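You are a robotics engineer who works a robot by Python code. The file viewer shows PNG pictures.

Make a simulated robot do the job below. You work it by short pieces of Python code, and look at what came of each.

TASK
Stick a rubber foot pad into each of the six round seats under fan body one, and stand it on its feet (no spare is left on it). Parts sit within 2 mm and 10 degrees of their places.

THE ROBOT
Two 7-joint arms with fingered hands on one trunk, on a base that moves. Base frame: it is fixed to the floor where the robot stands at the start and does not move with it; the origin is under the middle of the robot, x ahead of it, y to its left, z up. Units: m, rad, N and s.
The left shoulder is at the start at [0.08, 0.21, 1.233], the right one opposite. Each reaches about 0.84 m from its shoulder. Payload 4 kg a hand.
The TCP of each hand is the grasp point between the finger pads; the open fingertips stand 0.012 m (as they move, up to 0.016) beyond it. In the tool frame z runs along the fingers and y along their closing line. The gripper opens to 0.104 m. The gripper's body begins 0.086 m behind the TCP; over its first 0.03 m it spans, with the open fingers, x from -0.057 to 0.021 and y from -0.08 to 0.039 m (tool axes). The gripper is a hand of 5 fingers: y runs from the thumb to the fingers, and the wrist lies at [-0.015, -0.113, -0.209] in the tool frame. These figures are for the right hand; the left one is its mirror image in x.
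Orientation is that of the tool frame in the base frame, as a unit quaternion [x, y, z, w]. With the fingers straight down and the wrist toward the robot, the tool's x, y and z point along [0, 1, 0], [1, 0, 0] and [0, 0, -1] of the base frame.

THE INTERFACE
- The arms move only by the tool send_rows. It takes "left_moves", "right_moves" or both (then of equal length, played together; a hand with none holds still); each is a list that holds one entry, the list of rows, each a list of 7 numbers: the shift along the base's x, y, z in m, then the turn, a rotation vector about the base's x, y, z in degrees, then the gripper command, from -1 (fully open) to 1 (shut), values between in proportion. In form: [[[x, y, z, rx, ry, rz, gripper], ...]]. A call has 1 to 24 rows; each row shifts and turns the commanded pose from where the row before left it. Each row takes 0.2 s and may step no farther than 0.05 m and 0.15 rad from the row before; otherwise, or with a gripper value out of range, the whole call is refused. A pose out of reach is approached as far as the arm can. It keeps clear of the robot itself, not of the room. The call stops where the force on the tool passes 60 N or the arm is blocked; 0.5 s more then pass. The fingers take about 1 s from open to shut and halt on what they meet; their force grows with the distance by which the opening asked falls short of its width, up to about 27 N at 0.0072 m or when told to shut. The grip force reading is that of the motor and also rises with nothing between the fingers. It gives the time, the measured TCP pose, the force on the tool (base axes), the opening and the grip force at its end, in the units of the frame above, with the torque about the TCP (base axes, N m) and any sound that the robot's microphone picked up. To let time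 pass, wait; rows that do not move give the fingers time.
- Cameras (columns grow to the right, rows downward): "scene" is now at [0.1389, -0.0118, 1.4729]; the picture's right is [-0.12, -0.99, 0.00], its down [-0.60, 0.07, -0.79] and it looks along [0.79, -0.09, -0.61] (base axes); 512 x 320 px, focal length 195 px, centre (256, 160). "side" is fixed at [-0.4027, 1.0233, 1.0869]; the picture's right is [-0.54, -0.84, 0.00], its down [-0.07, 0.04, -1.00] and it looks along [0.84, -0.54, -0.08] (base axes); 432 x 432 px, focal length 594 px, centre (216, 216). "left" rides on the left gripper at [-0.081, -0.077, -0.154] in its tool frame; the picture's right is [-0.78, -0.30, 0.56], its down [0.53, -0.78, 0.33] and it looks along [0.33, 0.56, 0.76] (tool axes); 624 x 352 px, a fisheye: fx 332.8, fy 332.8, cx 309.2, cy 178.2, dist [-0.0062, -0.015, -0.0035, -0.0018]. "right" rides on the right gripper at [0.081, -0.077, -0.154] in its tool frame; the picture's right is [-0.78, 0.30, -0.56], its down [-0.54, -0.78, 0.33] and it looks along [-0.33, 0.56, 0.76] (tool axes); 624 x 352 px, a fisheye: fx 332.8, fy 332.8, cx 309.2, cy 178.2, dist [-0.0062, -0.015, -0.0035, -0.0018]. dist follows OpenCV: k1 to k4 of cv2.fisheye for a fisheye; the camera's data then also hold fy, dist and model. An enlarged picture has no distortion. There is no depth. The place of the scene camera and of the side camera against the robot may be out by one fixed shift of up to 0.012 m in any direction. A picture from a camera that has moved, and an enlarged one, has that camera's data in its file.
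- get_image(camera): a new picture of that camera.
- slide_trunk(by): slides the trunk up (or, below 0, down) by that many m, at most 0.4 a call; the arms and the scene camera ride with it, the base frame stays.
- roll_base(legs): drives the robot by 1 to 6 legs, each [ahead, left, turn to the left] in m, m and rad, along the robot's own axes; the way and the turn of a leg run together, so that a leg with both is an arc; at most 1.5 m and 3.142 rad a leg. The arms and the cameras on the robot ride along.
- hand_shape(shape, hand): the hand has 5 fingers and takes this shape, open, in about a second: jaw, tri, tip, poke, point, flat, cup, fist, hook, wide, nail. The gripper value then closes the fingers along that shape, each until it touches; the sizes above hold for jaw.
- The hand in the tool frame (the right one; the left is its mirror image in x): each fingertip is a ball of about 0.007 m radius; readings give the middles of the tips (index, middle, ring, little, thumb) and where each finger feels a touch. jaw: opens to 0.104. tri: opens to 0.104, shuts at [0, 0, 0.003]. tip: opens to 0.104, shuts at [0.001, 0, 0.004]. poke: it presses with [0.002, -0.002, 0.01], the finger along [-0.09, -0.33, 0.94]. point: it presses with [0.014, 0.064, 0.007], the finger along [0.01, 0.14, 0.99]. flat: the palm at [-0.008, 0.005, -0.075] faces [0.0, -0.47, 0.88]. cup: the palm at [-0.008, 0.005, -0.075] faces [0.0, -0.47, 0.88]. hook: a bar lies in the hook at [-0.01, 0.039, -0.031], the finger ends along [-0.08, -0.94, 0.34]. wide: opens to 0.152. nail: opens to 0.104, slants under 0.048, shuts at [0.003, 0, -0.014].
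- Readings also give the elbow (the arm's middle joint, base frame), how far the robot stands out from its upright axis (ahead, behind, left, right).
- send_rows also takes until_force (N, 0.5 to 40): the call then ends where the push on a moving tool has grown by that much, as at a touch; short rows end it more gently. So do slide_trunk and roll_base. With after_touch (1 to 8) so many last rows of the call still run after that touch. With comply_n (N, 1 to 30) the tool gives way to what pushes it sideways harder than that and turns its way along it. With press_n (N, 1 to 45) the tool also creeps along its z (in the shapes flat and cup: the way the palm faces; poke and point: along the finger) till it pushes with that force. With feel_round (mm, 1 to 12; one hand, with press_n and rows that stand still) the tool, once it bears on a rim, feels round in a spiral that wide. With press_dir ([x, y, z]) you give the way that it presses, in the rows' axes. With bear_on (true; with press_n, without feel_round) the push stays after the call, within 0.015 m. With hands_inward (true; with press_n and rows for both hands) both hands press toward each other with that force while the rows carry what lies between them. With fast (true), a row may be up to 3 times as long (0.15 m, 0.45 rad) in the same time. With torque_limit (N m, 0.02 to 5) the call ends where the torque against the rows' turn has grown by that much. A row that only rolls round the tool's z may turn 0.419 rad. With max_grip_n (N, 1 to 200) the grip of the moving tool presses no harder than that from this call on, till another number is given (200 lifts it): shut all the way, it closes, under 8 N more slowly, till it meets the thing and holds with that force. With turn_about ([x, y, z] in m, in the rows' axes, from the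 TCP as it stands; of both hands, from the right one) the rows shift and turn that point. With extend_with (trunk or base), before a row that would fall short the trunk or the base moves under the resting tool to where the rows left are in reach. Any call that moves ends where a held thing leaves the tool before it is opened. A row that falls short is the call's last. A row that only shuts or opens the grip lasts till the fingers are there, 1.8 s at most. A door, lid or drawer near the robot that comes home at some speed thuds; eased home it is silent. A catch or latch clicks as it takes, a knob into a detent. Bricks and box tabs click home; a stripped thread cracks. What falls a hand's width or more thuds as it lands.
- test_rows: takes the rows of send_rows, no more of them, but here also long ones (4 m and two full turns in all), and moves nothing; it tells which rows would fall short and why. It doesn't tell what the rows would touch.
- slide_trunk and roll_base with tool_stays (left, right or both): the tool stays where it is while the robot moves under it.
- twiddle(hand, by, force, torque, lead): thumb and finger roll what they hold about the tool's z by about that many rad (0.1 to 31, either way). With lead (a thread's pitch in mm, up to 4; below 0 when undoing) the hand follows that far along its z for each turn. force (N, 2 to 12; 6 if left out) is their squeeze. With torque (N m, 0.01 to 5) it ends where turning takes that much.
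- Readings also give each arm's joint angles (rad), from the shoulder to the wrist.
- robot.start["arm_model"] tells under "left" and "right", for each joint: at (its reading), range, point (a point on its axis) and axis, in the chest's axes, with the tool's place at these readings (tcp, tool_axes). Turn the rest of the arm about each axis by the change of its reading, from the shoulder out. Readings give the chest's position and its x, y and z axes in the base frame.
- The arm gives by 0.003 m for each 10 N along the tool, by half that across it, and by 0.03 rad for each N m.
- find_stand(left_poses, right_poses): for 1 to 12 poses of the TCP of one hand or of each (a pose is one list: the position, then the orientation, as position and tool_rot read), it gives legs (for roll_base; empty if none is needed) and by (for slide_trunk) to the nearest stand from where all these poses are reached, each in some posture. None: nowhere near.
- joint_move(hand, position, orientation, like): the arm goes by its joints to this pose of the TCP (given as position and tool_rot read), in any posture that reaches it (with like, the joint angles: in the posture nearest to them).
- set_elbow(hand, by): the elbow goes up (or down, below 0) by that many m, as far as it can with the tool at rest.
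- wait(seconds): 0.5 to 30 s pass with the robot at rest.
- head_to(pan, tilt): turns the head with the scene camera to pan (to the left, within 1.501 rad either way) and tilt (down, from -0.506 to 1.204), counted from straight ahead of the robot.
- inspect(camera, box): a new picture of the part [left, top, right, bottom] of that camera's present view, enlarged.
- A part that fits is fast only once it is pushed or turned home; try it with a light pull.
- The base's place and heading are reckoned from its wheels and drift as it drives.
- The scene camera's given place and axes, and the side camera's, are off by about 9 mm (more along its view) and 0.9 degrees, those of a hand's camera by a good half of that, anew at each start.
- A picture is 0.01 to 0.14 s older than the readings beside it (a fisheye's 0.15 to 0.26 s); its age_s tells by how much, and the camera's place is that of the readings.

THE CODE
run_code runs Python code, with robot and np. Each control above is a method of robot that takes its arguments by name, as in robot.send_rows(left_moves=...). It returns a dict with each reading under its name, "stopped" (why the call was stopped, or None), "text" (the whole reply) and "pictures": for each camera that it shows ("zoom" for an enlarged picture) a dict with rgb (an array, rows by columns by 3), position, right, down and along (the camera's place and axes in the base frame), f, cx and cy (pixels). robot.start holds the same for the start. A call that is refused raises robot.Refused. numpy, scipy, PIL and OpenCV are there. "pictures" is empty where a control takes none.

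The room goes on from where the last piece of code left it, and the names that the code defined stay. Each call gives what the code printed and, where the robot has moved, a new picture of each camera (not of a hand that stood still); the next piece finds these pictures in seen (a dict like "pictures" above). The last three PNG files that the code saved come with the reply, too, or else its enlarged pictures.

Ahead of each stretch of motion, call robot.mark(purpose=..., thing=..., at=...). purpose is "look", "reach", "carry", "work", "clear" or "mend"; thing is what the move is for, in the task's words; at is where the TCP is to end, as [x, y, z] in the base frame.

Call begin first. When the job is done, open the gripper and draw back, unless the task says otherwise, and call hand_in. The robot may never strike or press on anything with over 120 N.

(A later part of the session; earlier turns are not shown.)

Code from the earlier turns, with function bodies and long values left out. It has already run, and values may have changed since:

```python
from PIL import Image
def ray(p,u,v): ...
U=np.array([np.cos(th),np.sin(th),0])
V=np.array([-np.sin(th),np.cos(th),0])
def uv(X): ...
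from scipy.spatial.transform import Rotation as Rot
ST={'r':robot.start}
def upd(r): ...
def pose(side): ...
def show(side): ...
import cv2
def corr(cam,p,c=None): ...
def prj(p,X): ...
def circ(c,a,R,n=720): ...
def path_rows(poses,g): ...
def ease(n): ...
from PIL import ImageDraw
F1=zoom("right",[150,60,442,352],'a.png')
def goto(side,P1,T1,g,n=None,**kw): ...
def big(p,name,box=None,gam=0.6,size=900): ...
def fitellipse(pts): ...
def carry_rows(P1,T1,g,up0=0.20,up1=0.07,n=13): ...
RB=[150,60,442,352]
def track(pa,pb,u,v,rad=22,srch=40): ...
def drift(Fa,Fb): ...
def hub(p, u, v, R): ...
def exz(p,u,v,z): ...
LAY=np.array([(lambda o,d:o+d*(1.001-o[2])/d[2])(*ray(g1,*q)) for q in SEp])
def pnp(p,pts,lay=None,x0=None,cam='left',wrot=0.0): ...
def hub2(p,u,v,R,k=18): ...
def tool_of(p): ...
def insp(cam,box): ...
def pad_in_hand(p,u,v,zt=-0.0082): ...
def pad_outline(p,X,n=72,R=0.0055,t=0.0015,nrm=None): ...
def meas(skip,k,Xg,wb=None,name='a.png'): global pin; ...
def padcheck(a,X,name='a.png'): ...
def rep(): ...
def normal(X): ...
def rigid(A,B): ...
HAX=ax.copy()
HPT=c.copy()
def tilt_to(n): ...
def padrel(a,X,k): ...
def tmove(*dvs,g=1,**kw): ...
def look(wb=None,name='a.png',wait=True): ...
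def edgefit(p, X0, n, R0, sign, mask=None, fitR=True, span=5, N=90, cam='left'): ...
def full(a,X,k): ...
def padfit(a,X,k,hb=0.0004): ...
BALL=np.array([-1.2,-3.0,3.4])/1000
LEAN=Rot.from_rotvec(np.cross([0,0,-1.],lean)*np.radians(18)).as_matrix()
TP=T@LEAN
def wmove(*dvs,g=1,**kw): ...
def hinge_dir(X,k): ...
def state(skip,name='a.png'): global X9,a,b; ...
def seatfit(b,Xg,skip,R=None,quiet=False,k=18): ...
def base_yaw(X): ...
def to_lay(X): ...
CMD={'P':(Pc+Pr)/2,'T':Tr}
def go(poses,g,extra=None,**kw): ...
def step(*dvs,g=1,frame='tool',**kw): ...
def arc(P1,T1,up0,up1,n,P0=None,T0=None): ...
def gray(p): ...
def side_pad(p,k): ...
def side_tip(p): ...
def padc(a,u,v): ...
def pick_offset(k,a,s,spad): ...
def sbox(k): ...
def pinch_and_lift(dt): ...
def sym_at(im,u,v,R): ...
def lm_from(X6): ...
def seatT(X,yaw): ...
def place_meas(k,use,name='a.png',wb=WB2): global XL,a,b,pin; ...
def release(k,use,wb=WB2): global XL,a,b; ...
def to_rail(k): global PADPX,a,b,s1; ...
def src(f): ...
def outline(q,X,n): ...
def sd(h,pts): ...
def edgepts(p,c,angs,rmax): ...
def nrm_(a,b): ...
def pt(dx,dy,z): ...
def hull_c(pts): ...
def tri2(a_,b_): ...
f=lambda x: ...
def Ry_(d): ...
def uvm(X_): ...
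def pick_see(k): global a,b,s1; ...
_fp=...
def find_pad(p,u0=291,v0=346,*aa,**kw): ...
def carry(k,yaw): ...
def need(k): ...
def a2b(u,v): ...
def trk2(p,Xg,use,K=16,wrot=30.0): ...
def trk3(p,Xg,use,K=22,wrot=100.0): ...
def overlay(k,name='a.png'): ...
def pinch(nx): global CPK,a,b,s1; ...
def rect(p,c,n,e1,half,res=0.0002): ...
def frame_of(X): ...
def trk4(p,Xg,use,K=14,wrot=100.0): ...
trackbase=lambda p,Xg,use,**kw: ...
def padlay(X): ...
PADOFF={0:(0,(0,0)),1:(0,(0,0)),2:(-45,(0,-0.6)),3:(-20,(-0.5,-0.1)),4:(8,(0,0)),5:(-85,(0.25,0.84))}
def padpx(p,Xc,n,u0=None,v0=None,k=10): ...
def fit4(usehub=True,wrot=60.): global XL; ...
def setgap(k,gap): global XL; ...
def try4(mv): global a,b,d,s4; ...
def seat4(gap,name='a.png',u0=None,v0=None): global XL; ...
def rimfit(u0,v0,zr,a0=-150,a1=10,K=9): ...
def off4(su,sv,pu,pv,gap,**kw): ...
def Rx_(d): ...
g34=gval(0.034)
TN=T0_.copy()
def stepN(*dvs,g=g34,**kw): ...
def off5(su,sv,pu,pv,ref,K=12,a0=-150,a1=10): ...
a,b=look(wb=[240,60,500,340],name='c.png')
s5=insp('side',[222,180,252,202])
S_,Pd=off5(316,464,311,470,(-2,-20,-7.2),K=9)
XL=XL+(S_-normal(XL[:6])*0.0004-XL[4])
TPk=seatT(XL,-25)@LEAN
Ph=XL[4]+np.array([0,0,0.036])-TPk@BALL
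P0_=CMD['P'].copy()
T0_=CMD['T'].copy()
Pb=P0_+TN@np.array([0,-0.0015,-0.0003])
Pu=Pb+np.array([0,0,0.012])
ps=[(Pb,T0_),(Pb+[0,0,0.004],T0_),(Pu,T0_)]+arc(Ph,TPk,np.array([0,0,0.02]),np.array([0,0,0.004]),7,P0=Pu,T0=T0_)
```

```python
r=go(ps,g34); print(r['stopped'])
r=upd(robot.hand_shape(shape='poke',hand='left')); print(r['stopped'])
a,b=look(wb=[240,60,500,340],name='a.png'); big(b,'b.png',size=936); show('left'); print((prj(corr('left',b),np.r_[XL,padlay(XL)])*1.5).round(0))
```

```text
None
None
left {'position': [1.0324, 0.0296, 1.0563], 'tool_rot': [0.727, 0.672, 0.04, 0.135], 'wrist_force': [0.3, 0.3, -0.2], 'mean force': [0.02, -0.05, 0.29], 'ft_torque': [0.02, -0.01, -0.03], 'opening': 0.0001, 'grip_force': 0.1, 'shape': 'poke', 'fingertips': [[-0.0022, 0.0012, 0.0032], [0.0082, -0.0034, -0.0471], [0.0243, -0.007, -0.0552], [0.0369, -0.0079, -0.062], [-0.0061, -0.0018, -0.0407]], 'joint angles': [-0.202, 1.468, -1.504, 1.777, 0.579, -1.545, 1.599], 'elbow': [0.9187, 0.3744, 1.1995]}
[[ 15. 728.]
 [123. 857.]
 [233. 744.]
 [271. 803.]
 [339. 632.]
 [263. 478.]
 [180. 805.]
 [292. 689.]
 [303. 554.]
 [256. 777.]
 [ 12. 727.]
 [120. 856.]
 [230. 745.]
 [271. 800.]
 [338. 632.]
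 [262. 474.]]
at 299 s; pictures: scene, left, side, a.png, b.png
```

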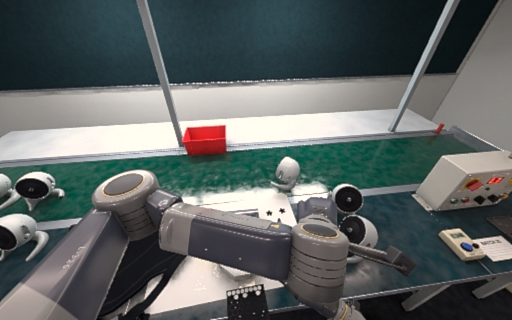

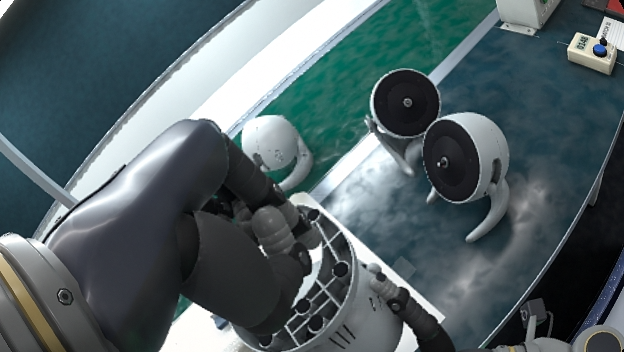

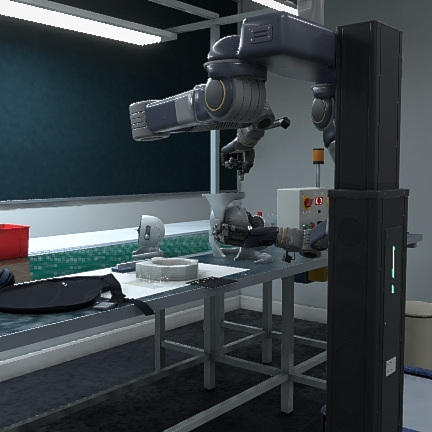

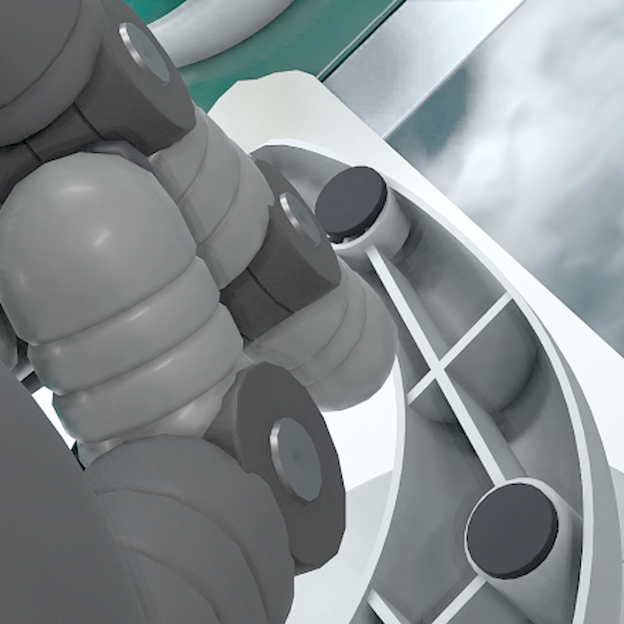

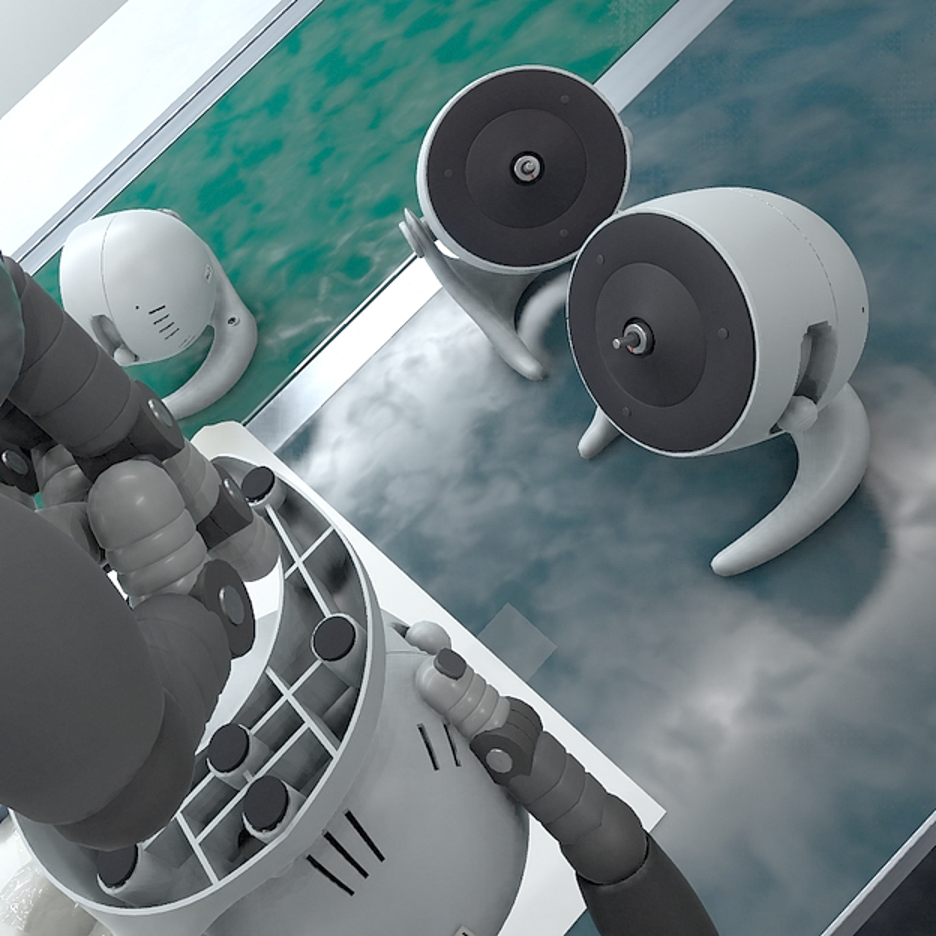

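```python
def fitp(ks=(1,2,3,4,5),K=9,wrot=25.,init=None,quiet=False):
    global XL
    n=normal(XL[:6]); XE=np.r_[XL,padlay(XL)]; q=corr('left',b); o={}
    # common shift from darkness at the pad centres
    im=cv2.GaussianBlur(gray(b),(0,0),4); cs=np.array([prj(q,XE[10+k]) for k in ks]); best=(1e9,0,0)
    ring=[prj(q,circ(XE[10+k]-n*0.00075,n+1e-7,0.0062,16))-c for k,c in zip(ks,cs)]; i1=cv2.GaussianBlur(gray(b),(0,0),1)
    for du in range(-16,17):
        for dv in range(-16,17):
            s=0
            for c,rg in zip(cs,ring):
                u,v=int(round(c[0]+du)),int(round(c[1]+dv))
                if not(18<u<605 and 18<v<605): continue
                s+=np.log(im[v,u]+10)-np.log(i1[np.round(v+rg[:,1]).astype(int),np.round(u+rg[:,0]).astype(int)]+10).mean()
            if s<best[0]: best=(s,du,dv)
    for k,c in zip(ks,cs):
        if not(18<c[0]+best[1]<605 and 18<c[1]+best[2]<605): continue
        r_=_fp(b,int(round(c[0]+best[1])),int(round(c[1]+best[2])),X=XE[10+k],nrm=n+1e-6,k=5)
        if r_[2]>0.5: o[10+k]=r_
    if len(o)<3: print('LOST',o,best); return False
    X,x,e=pnp(b,o,lay=XE,wrot=wrot); XL=X[:10]
    print('pads',{k-10:float(v[2]) for k,v in o.items()},'moved',(x[:3]*1000).round(1),np.degrees(x[3:]).round(2),'res',np.abs(e[:-3]).reshape(-1,2).max(1).round(1),'n',normal(XL[:6]).round(3),'yaw',round(base_yaw(XL),1)); return True
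fitp(wrot=10.)
print('ball',(pad_in_hand(a,343,352,0.0032)*1000).round(1))
P,T=tool_of(a); print(P-CMD['P'])
s5=insp('side',[215,160,255,200]); big(s5,'b.png',size=960,gam=0.6)
F0=insp('right',RB); big(F0,'c.png',size=624)
print(XL[:6],pose('right'))
```

```text
pads {2: 0.82, 3: 0.78, 4: 0.86, 5: 0.76} moved [ 2.2  5.  -5. ] [ 2.17 -0.53 -0.22] res [0.8 1.  0.6 0.5] n [ 0.028 -0.034  0.999] yaw 20.0
ball [-1.6 -2.3  3.2]
[-0.0005  0.0002  0.0038]
[[1.06   0.1321 1.0098]
 [1.0098 0.0994 1.01  ]
 [1.0217 0.0651 1.0085]
 [1.0044 0.0589 1.0088]
 [1.0346 0.0311 1.007 ]
 [1.0941 0.0381 1.0056]] (array([1.0298, 0.0634, 0.9354]), array([[ 0.7136, -0.0591,  0.698 ],
       [-0.2884,  0.8833,  0.3697],
       [-0.6384, -0.4651,  0.6133]]))
at 299 s; pictures: b.png, c.png
```

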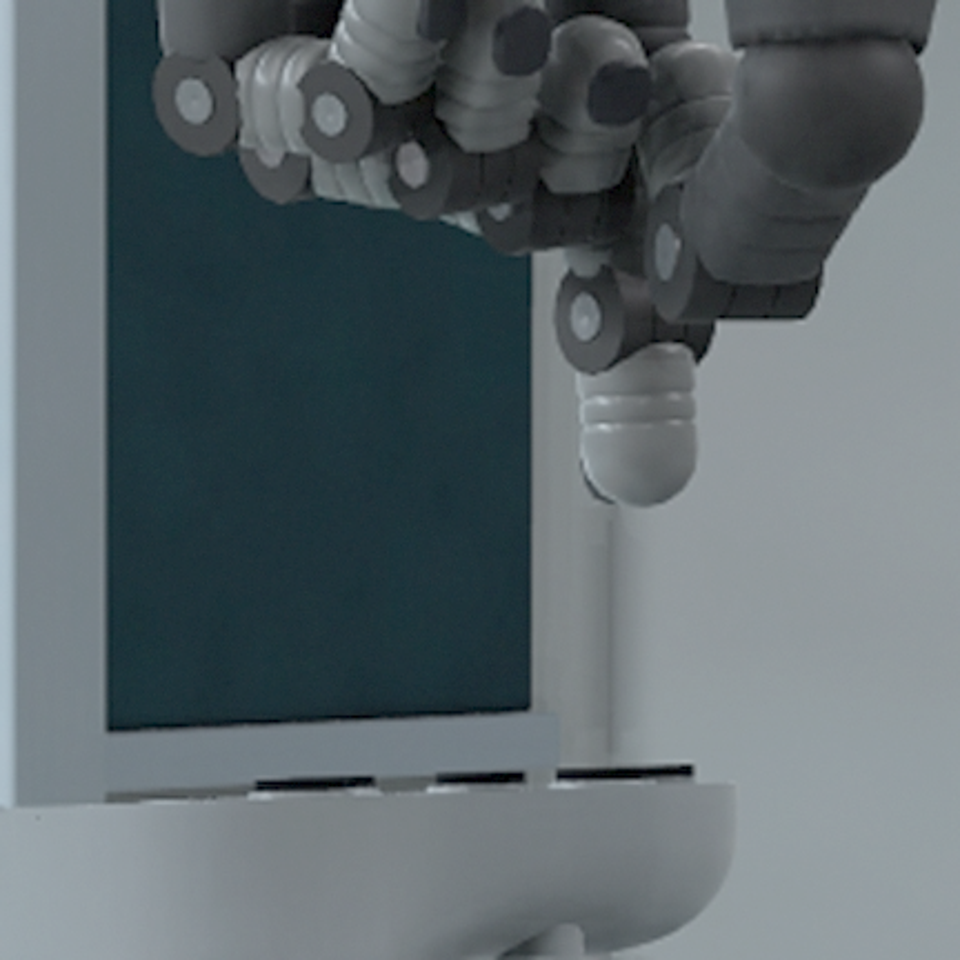

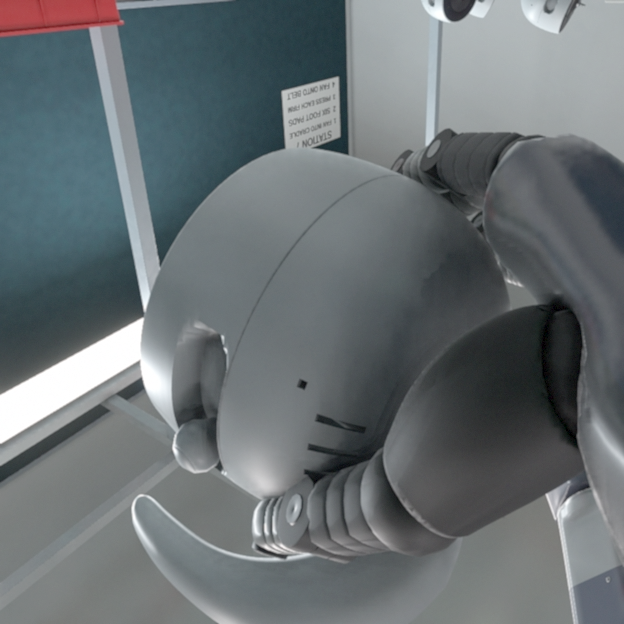

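```python
def relevel(nt,k=2):
    global XL
    n_=normal(XL[:6]); nt=np.array(nt,float); nt/=np.linalg.norm(nt)
    Rf=Rot.from_rotvec(np.cross(n_,nt)).as_matrix(); XL=(XL-XL[k])@Rf.T+XL[k]
def setz(k,z_):
    global XL
    c=np.array(corr('left',b)['position']); dv=XL[k]-c; XL=XL+dv*((z_-XL[k][2])/dv[2])
BALL=np.array([-0.0015,-0.0025,0.0033])
relevel((0.028,-0.005,1),4); fitp(wrot=400.)
P,T=tool_of(a); Bw=P+T@BALL; setz(4,Bw[2]-0.0405); print(XL[4],Bw,uvm(XL[4]-Bw))
sg=insp('right',[275,70,320,135]); im=Image.fromarray(np.array(sg['rgb'])).rotate(180); im.save('a.png')
```

```text
pads {2: 0.85, 3: 0.81, 4: 0.9, 5: 0.86} moved [ 2.2 -2.3  1.2] [ 0.01 -0.01  0.05] res [0.7 0.5 1.2 1.3] n [ 0.028 -0.005  1.   ] yaw 20.1
[1.0337 0.0274 1.013 ] [1.0326 0.026  1.0535] [  1.4   0.9 -40.5]
at 299 s; pictures: a.png
```

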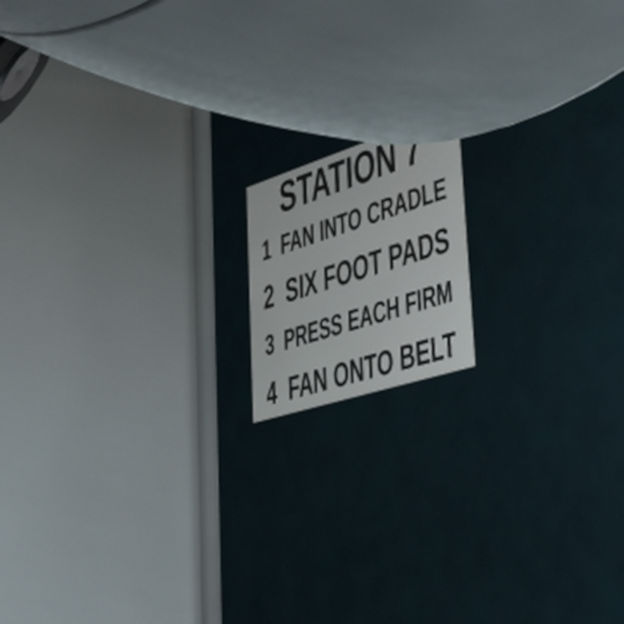

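```python
HPT=np.array([1.0358,0.0690,0.9256]); GPK=g34
def hover(k,h=0.005,n=3,up=0.0,yaw=None):
    Tk=CMD['T'] if yaw is None else seatT(XL,yaw)@LEAN
    P,T=tool_of(a); err=(P+T@BALL)-(CMD['P']+CMD['T']@BALL)
    tgt=padlay(XL)[k]+normal(XL[:6])*(0.00075+0.007+h); P1=tgt-err-Tk@BALL
    robot.mark(purpose='reach',thing='rubber foot pad',at=[float(x) for x in P1-[0,0,h]])
    ps=arc(P1,Tk,np.array([0,0,up]),np.array([0,0,up]),n) if up>0 else [(CMD['P']+(P1-CMD['P'])*s,Tk) for s in ease(n)] 
    r=go(ps,GPK); assert not r['stopped'],r['stopped']
def aim(k,ks,zk=None):
    global a,b,s5
    a,b=look(wb=[240,60,500,340],name='a.png'); z0=XL[k][2] if zk is None else zk
    if fitp(ks,wrot=400.): setz(k,z0)
    P,T=tool_of(a); d=padlay(XL)[k]+normal(XL[:6])*0.00775-(P+T@BALL); print('pad top - ball bottom (u,v,z) mm',uvm(d))
    s5=insp('side',[213,174,253,204]); big(s5,'b.png',size=960,gam=0.6); return d
print(ease(3))
hover(4,n=4); d=aim(4,(2,3,5,1))
```

```text
[0.     0.3333 0.6667 1.    ]
LOST {} (np.float32(-1.8182414), 1, 8)
pad top - ball bottom (u,v,z) mm [ 1.4 -1.2 -5.5]
at 306 s; pictures: scene, left, side, a.png, b.png
```

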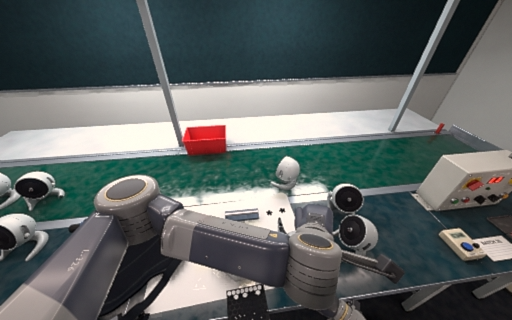

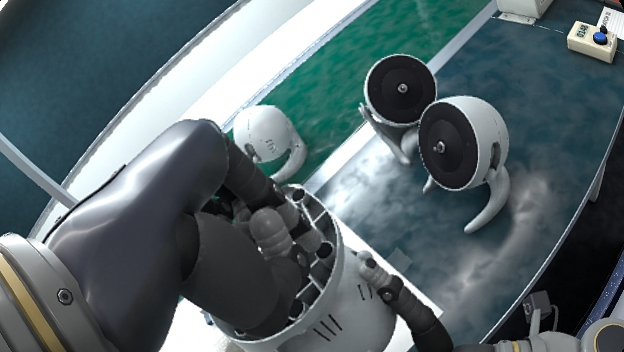

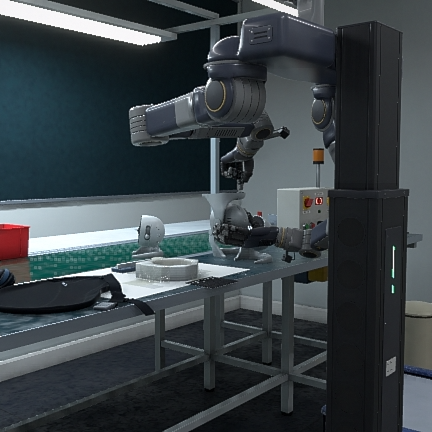

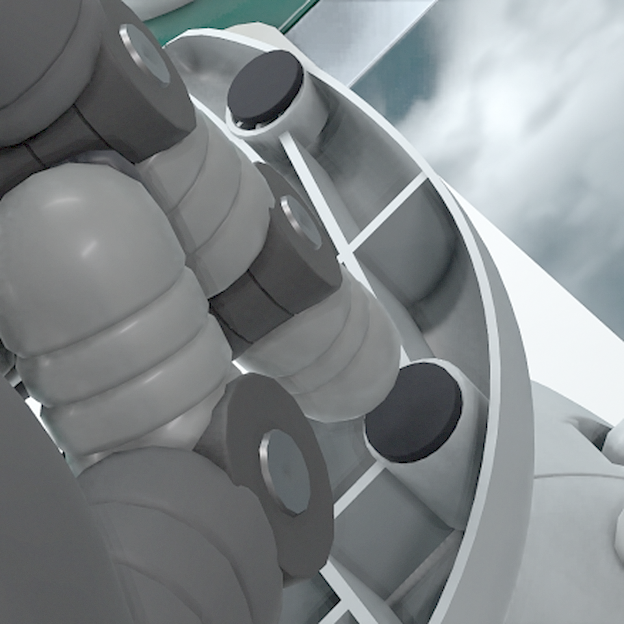

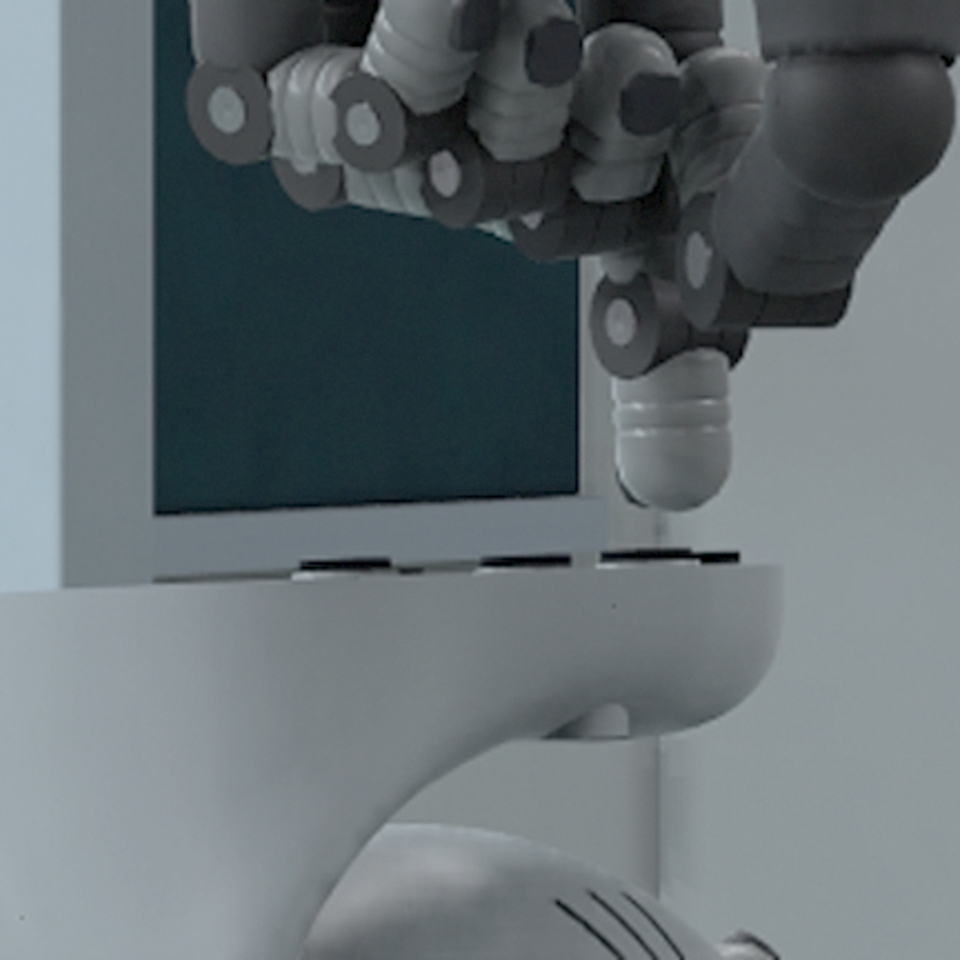

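```python
BALL=pad_in_hand(a,342,363,0.0033); print(BALL,ST['r']['left_fingertips'][0])
def direct(k,gap,K=26):
    global XL
    P,T=tool_of(a); n=normal(XL[:6]); q=corr('left',a); Bw=P+T@BALL; O=Bw-n*(0.00775+gap/1000)
    c=prj(q,O); im=cv2.GaussianBlur(gray(a),(0,0),16); u,v=np.round(c).astype(int)
    W_=im[v-K:v+K+1,u-K:u+K+1]; j,i=np.unravel_index(W_.argmin(),W_.shape)
    p_=_fp(a,u-K+i,v-K+j,X=O,nrm=n+1e-6,k=14); o_,d_=ray(q,p_[0],p_[1]); Pd=o_+d_*((O-o_)@n)/(d_@n)
    XL=XL+(Pd-padlay(XL)[k]); print('pad px',p_,'lateral (u,v)',uvm(Pd-O),'along e',round((Pd-O)@np.array([-0.56,-0.83,0])*1000,1)); return Pd-O
lat=direct(4,4.8)
```

```text
[-0.0011 -0.0033  0.0033] [-0.0021, -0.0001, 0.0031]
pad px (np.float64(422.0), np.float64(417.0), 0.61) lateral (u,v) [-1.3 -1.7  0. ] along e 2.1
at 306 s; pictures: none, as the robot has not moved
```

```python
def Fl(r): 
    f=r.get('left_mean force'); return np.array(f if f is not None else r['left_wrist_force'],float)
def press(k,lat,gap,F=16.8,first=17.0,maxd=31.0):
    global F1,sP,aP
    n=normal(XL[:6]); T=CMD['T']; P=CMD['P']+lat
    robot.mark(purpose='work',thing='rubber foot pad',at=[float(x) for x in P-n*gap/1000])
    go([(P-n*(gap-2.2)/1000,T)],GPK)
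    P=CMD['P'].copy()
    r=go([(P-n*z_/1000,T) for z_ in (1.2,2.4,3.6,4.8,6.0)],GPK,until_force=1.5); print('touch',r['stopped'],r.get('left_touch'),r['left_wrist_force'])
    if not r['stopped']: print('NO TOUCH',r['left_wrist_force'])
    Pt=CMD['P'].copy(); dirn=hinge_dir(XL,k); print('dir',uvm(dirn)/1000)
    dep=first; r=go([(Pt+dirn*first*s/1000,T) for s in (0.25,0.55,0.82,1.0,1.0,1.0,1.0)],GPK); f=Fl(r); print(dep,f,round(np.linalg.norm(f),1),r['stopped'])
    for it in range(2):
        fn=np.linalg.norm(f)
        if fn>F-0.7 or dep>=maxd or r['stopped']: break
        nd=min(maxd,dep+min(9,(F-fn)/max(0.5,(fn-1.5)/dep)))
        r=go([(Pt+dirn*(dep+(nd-dep)*s)/1000,T) for s in (0.5,1,1,1,1)],GPK); dep=nd; f=Fl(r); print(round(dep,1),f,round(np.linalg.norm(f),1),r['stopped'],r.get('left_touch'))
    r=go([(CMD['P'],T)]*3,GPK); f=Fl(r); print('held',f,round(np.linalg.norm(f),1))
    sP=insp('side',[208,176,262,226]); big(sP,'c.png',size=900,gam=0.6)
    robot.mark(purpose='clear',thing='rubber foot pad',at=[float(x) for x in Pt+n*0.006])
    Pe=CMD['P'].copy(); go([(Pe+(Pt-Pe)*s,T) for s in (0.2,0.5,0.8,1.0)]+[(Pt+n*0.003,T),(Pt+n*0.007,T)],GPK)
def slip():
    F1=insp('right',RB); print('head px shift',track(F0,F1,302,384),track(F0,F1,195,445),'base tip',track(F0,F1,150,512),ST['r']['right_opening'],pose('right')[0]); return F1
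press(4,-0.0013*U-0.0014*V,4.8)
a,b=look(wb=[240,60,500,340],name='a.png'); F1=slip(); s5=insp('side',[213,174,253,204]); big(s5,'b.png',size=960,gam=0.6)
```

```text
STOPPED: stopped in row 5 (left hand): the force on the tool changed by as much as was asked; the commanded pose now lies on the row's line, as far along as the tool got
touch stopped in row 5 (left hand): the force on the tool changed by as much as was asked; the commanded pose now lies on the row's line, as far along as the tool got [[-0.0001, -0.0009, 0.0083], None, None, None, None] [0.3, -0.1, 1.2]
dir [ 0.209   0.0269 -0.9775]
17.0 [ 1.01 -4.13 10.04] 10.9 None
26.0 [ 3.04 -7.01 11.94] 14.2 None [[-0.0007, 0.0028, 0.0092], None, None, None, None]
31.0 [ 3.84 -4.78 12.83] 14.2 None [[0.003, 0.003, 0.0089], None, None, None, None]
held [ 3.83 -5.01 12.56] 14.1
head px shift [ -6.74 -23.2    0.62] [ 18.55 -35.22   0.72] base tip [-40.    11.34   0.49] 0.1004 [1.0302 0.0631 0.9344]
at 316 s; pictures: scene, side, c.png, a.png, b.png
```

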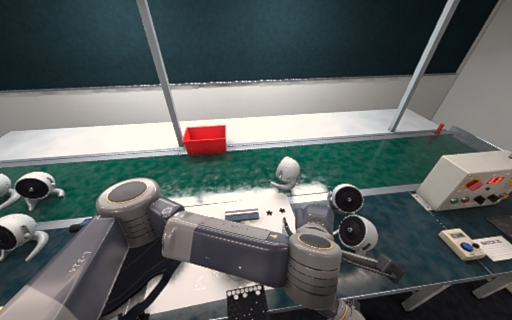

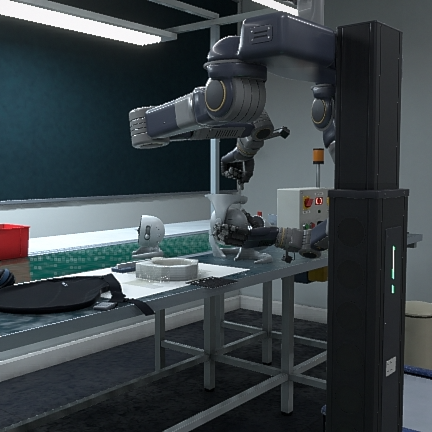

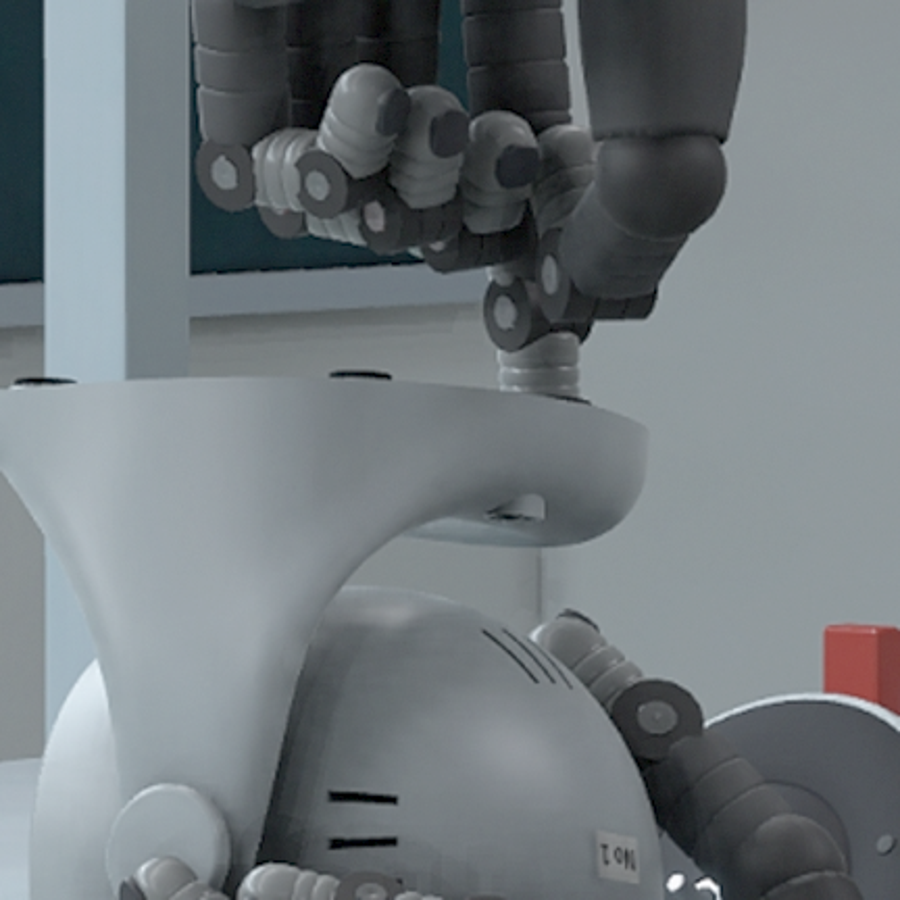

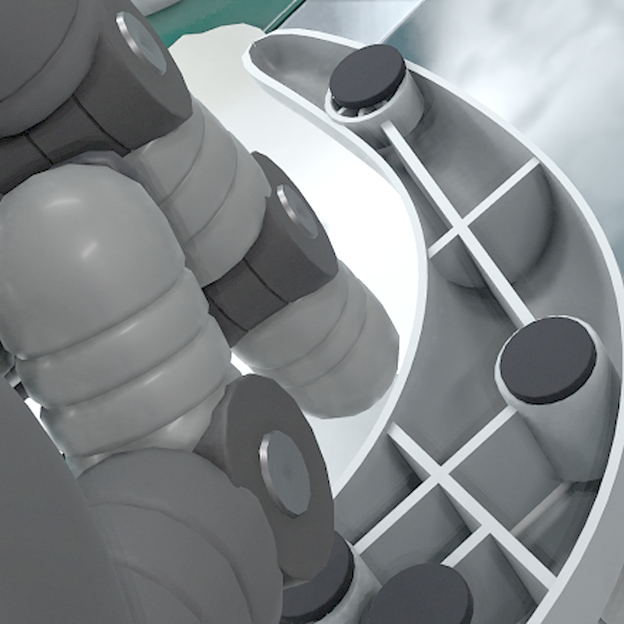

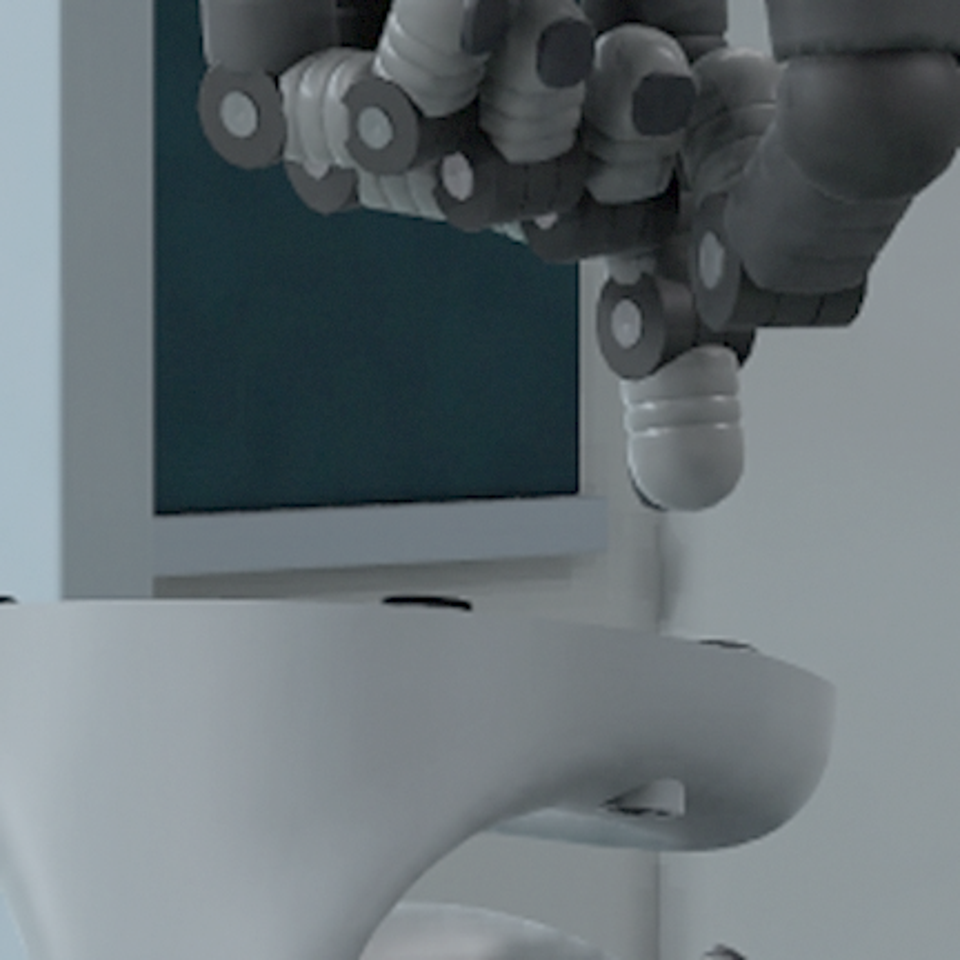

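```python
b=insp('left',[250,110,470,352]); big(b,'b.png',size=936); big(F1,'c.png',size=624); show('right')
s4=insp('side',[195,180,315,280]); big(s4,'a.png',size=960,gam=0.7)
```

```text
right {'position': [1.0302, 0.0631, 0.9344], 'tool_rot': [-0.232, 0.373, -0.064, 0.896], 'wrist_force': [-0.5, 0.2, -3.6], 'mean force': [-0.07, 0.01, -3.02], 'ft_torque': [-0.05, 0.0, -0.02], 'opening': 0.1004, 'grip_force': 26.3, 'shape': 'wide', 'fingertips': [[0.0069, 0.0683, -0.0028], [-0.0085, 0.0615, 0.0027], [-0.0288, 0.0603, 0.0002], [-0.0438, 0.0575, -0.0195], [0.002, -0.0488, 0.003]], 'touch': [[0.0085, 0.0634, -0.0028], [-0.01, 0.0589, 0.0021], [-0.0263, 0.0576, -0.0037], None, [0.0035, -0.0438, -0.007]], 'joint angles': [0.447, -0.464, 0.058, 1.616, 1.951, -1.337, 1.784], 'elbow': [0.6022, -0.0544, 0.9709]}
at 316 s; pictures: b.png, c.png, a.png
```

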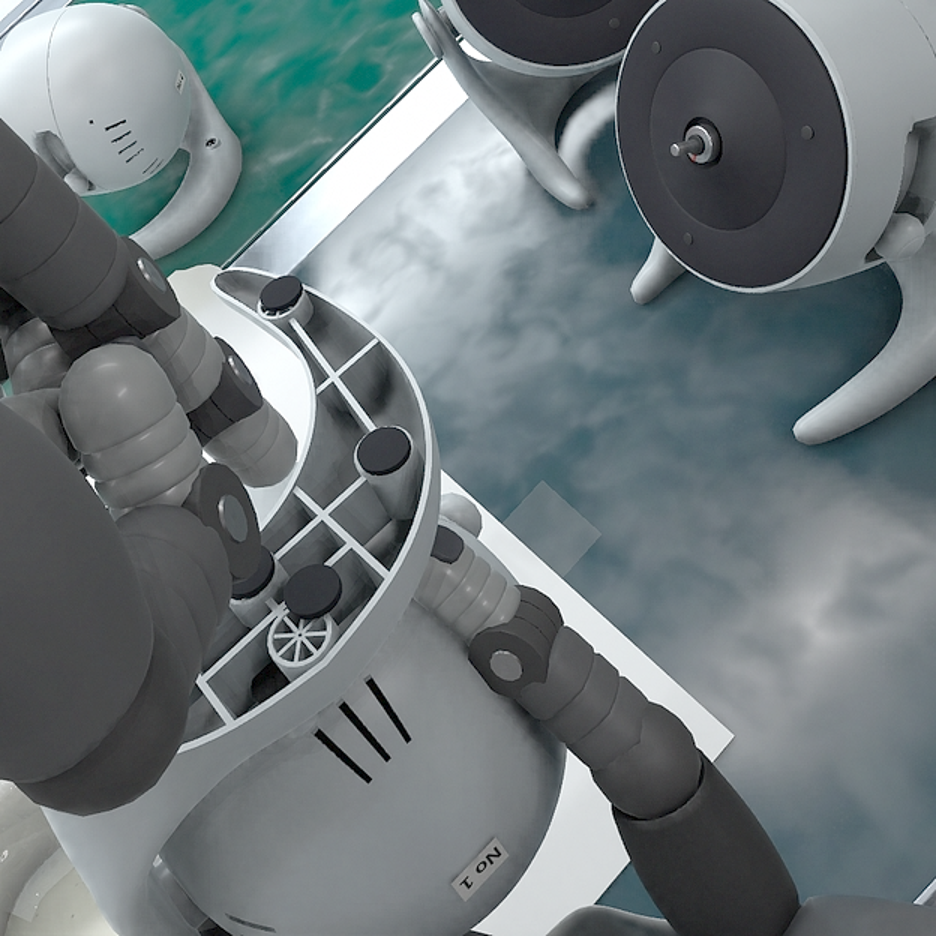

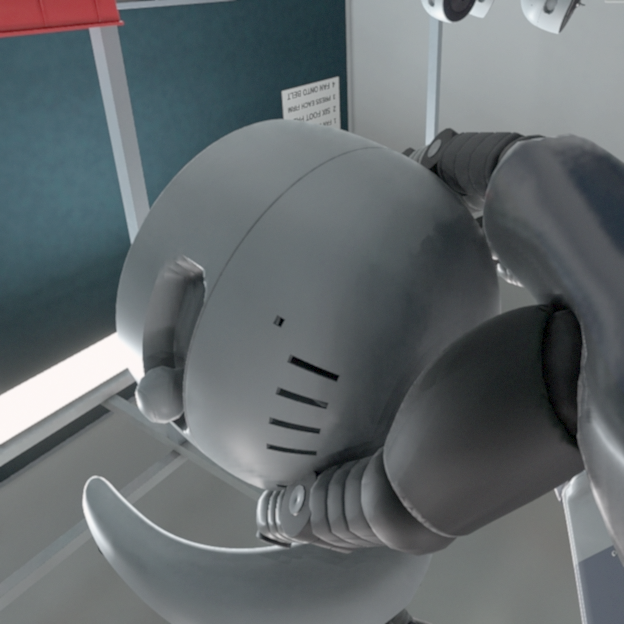

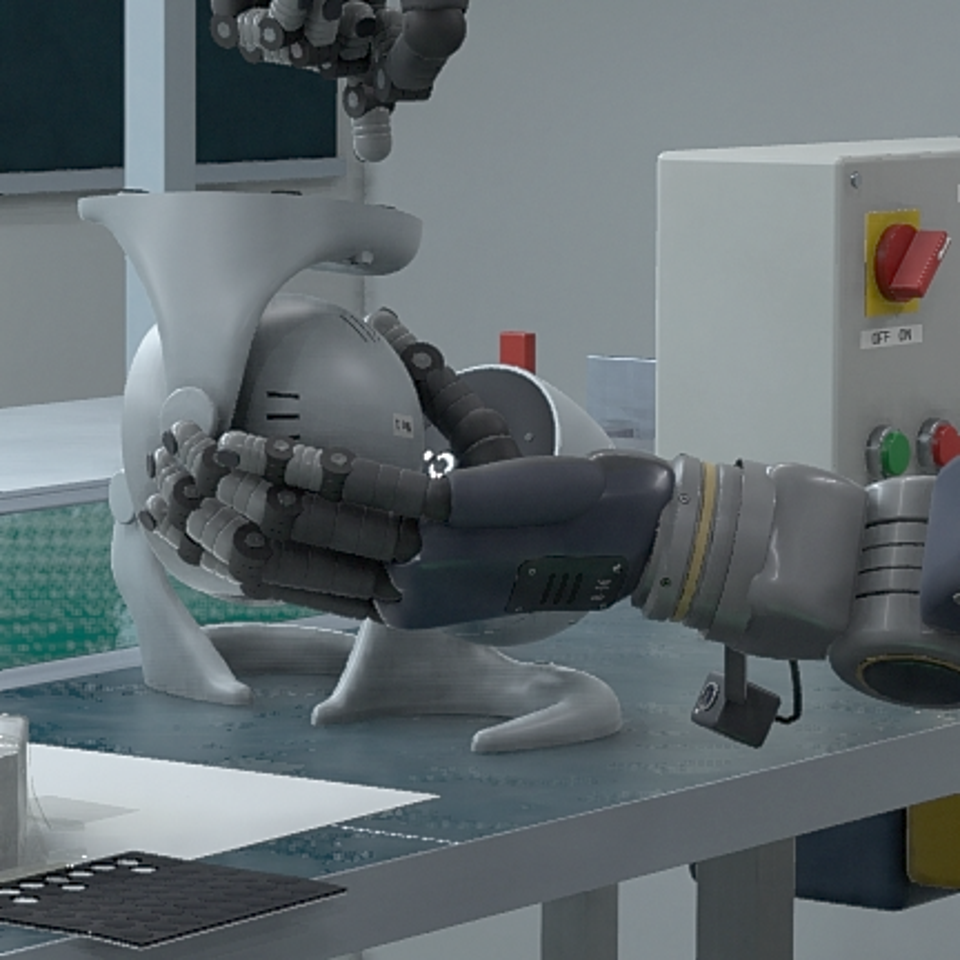

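```python
show('left'); show('right')
pw=robot.get_image(camera='left')['pictures']['left']
big(pw,'a.png',size=1100)
b=insp('left',[250,110,470,352]); big(b,'b.png',size=1100)
print(b['rgb'].shape,b['f'],b['cx'],b['cy'])
sd=insp('side',[190,150,280,240]); big(sd,'c.png')
print(LAY)
```

```text
left {'position': [1.0324, 0.0292, 1.0293], 'tool_rot': [0.728, 0.671, 0.035, 0.136], 'wrist_force': [0.2, 0.1, 0.4], 'mean force': [0.17, -0.16, -0.47], 'ft_torque': [0.0, -0.02, -0.02], 'opening': 0.0001, 'grip_force': 0.1, 'shape': 'poke', 'fingertips': [[-0.0023, 0.0004, 0.0037], [0.0082, -0.0034, -0.0471], [0.0243, -0.007, -0.0552], [0.0369, -0.0079, -0.062], [-0.0061, -0.0018, -0.0407]], 'joint angles': [-0.192, 1.408, -1.553, 1.772, 0.515, -1.508, 1.623], 'elbow': [0.9182, 0.3804, 1.1834]}
right {'position': [1.0302, 0.0631, 0.9344], 'tool_rot': [-0.232, 0.373, -0.064, 0.896], 'wrist_force': [-0.5, 0.2, -3.6], 'mean force': [-0.07, 0.01, -3.02], 'ft_torque': [-0.05, 0.0, -0.02], 'opening': 0.1004, 'grip_force': 26.3, 'shape': 'wide', 'fingertips': [[0.0069, 0.0683, -0.0028], [-0.0085, 0.0615, 0.0027], [-0.0288, 0.0603, 0.0002], [-0.0438, 0.0575, -0.0195], [0.002, -0.0488, 0.003]], 'touch': [[0.0085, 0.0634, -0.0028], [-0.01, 0.0589, 0.0021], [-0.0263, 0.0576, -0.0037], None, [0.0035, -0.0438, -0.007]], 'joint angles': [0.447, -0.464, 0.058, 1.616, 1.951, -1.337, 1.784], 'elbow': [0.6022, -0.0544, 0.9709]}
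(624, 624, 3) 719.9 170.5 163.2
[[1.0507 0.1253 1.001 ]
 [0.9993 0.0946 1.001 ]
 [1.0099 0.0598 1.001 ]
 [0.9924 0.0543 1.001 ]
 [1.0215 0.0253 1.001 ]
 [1.0813 0.03   1.001 ]]
at 316 s; pictures: a.png, b.png, c.png
```

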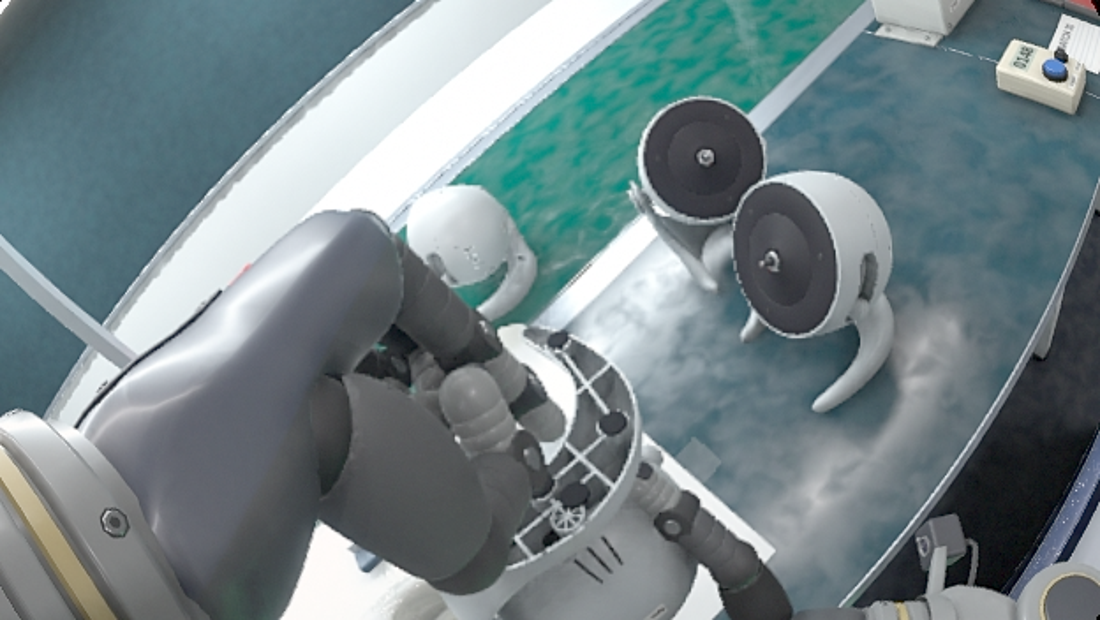

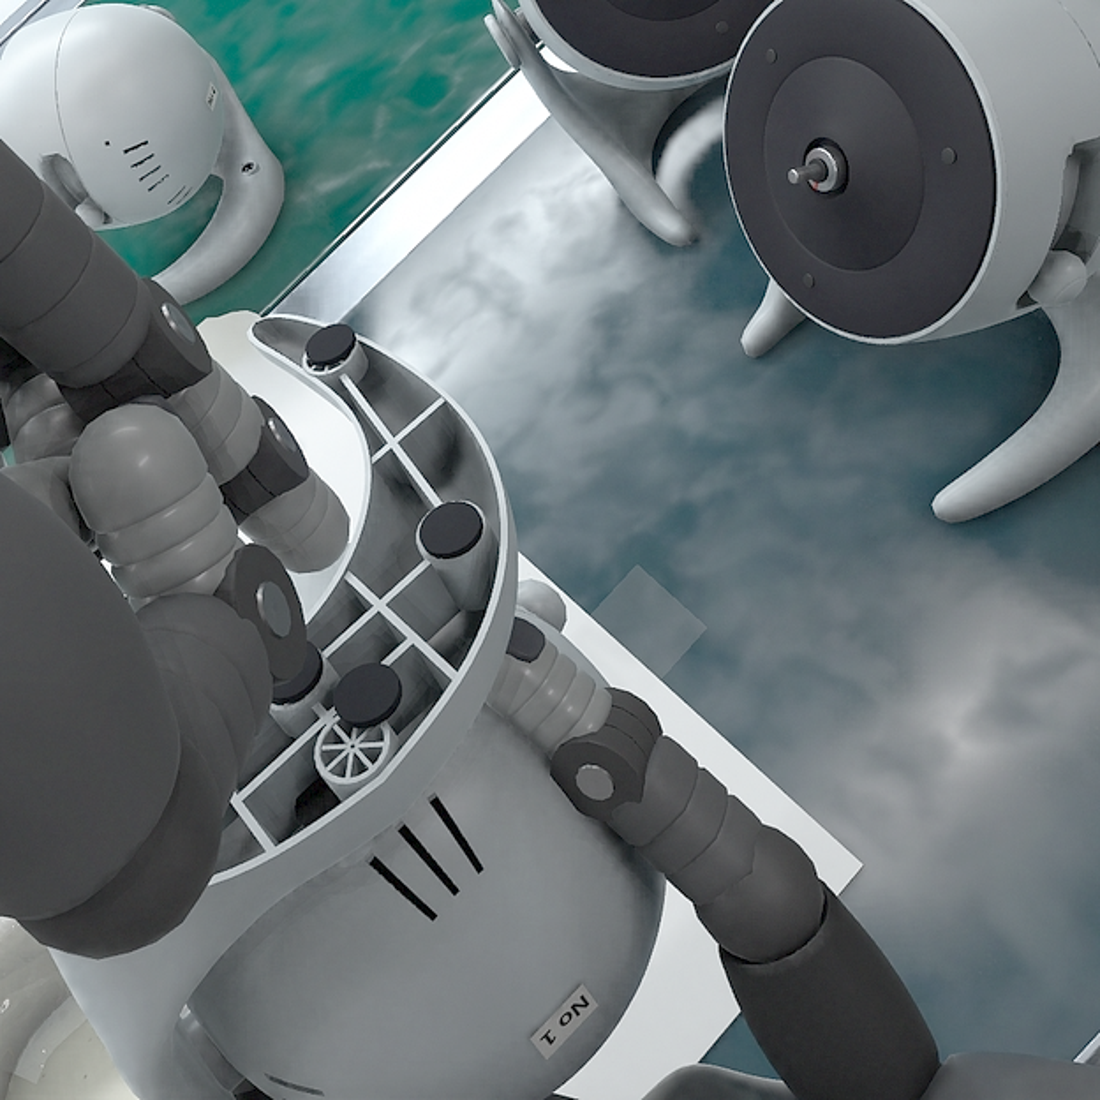

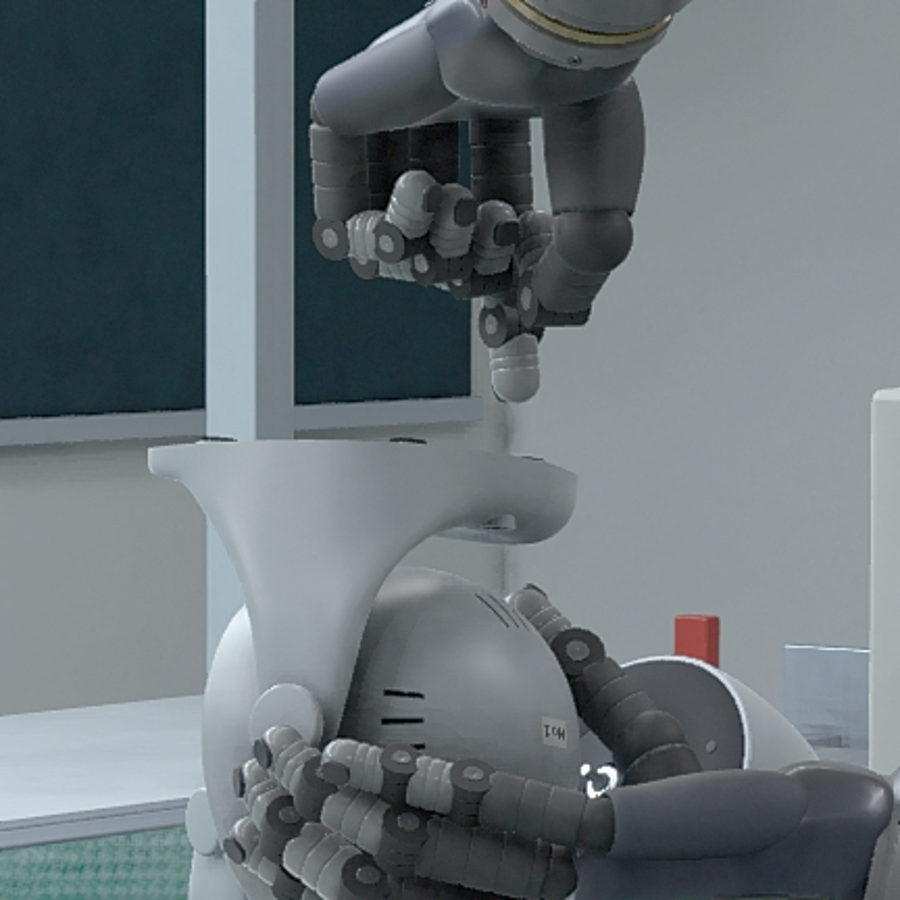

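```python
z1=insp('left',[285,250,365,330]); big(z1,'a.png',size=936)
z2=insp('left',[295,170,375,250]); big(z2,'b.png',size=936)
sc=robot.get_image(camera='scene')['pictures']['scene']
print(prj(sc,XL[2]))
u_,v_=prj(sc,XL[2])
z3=insp('scene',[int(u_-35),int(v_-40),int(u_+35),int(v_+30)]); big(z3,'c.png',size=936)
for z in (z1,z2,z3): print(z['rgb'].shape,z['f'],z['cx'],z['cy'])
```

```text
[304.7448 245.4366]
(624, 624, 3) 2245.5 195.0 -492.7
(624, 624, 3) 2327.8 125.1 82.5
(320, 512, 3) 890.7 36.6 -205.7
at 316 s; pictures: a.png, b.png, c.png
```

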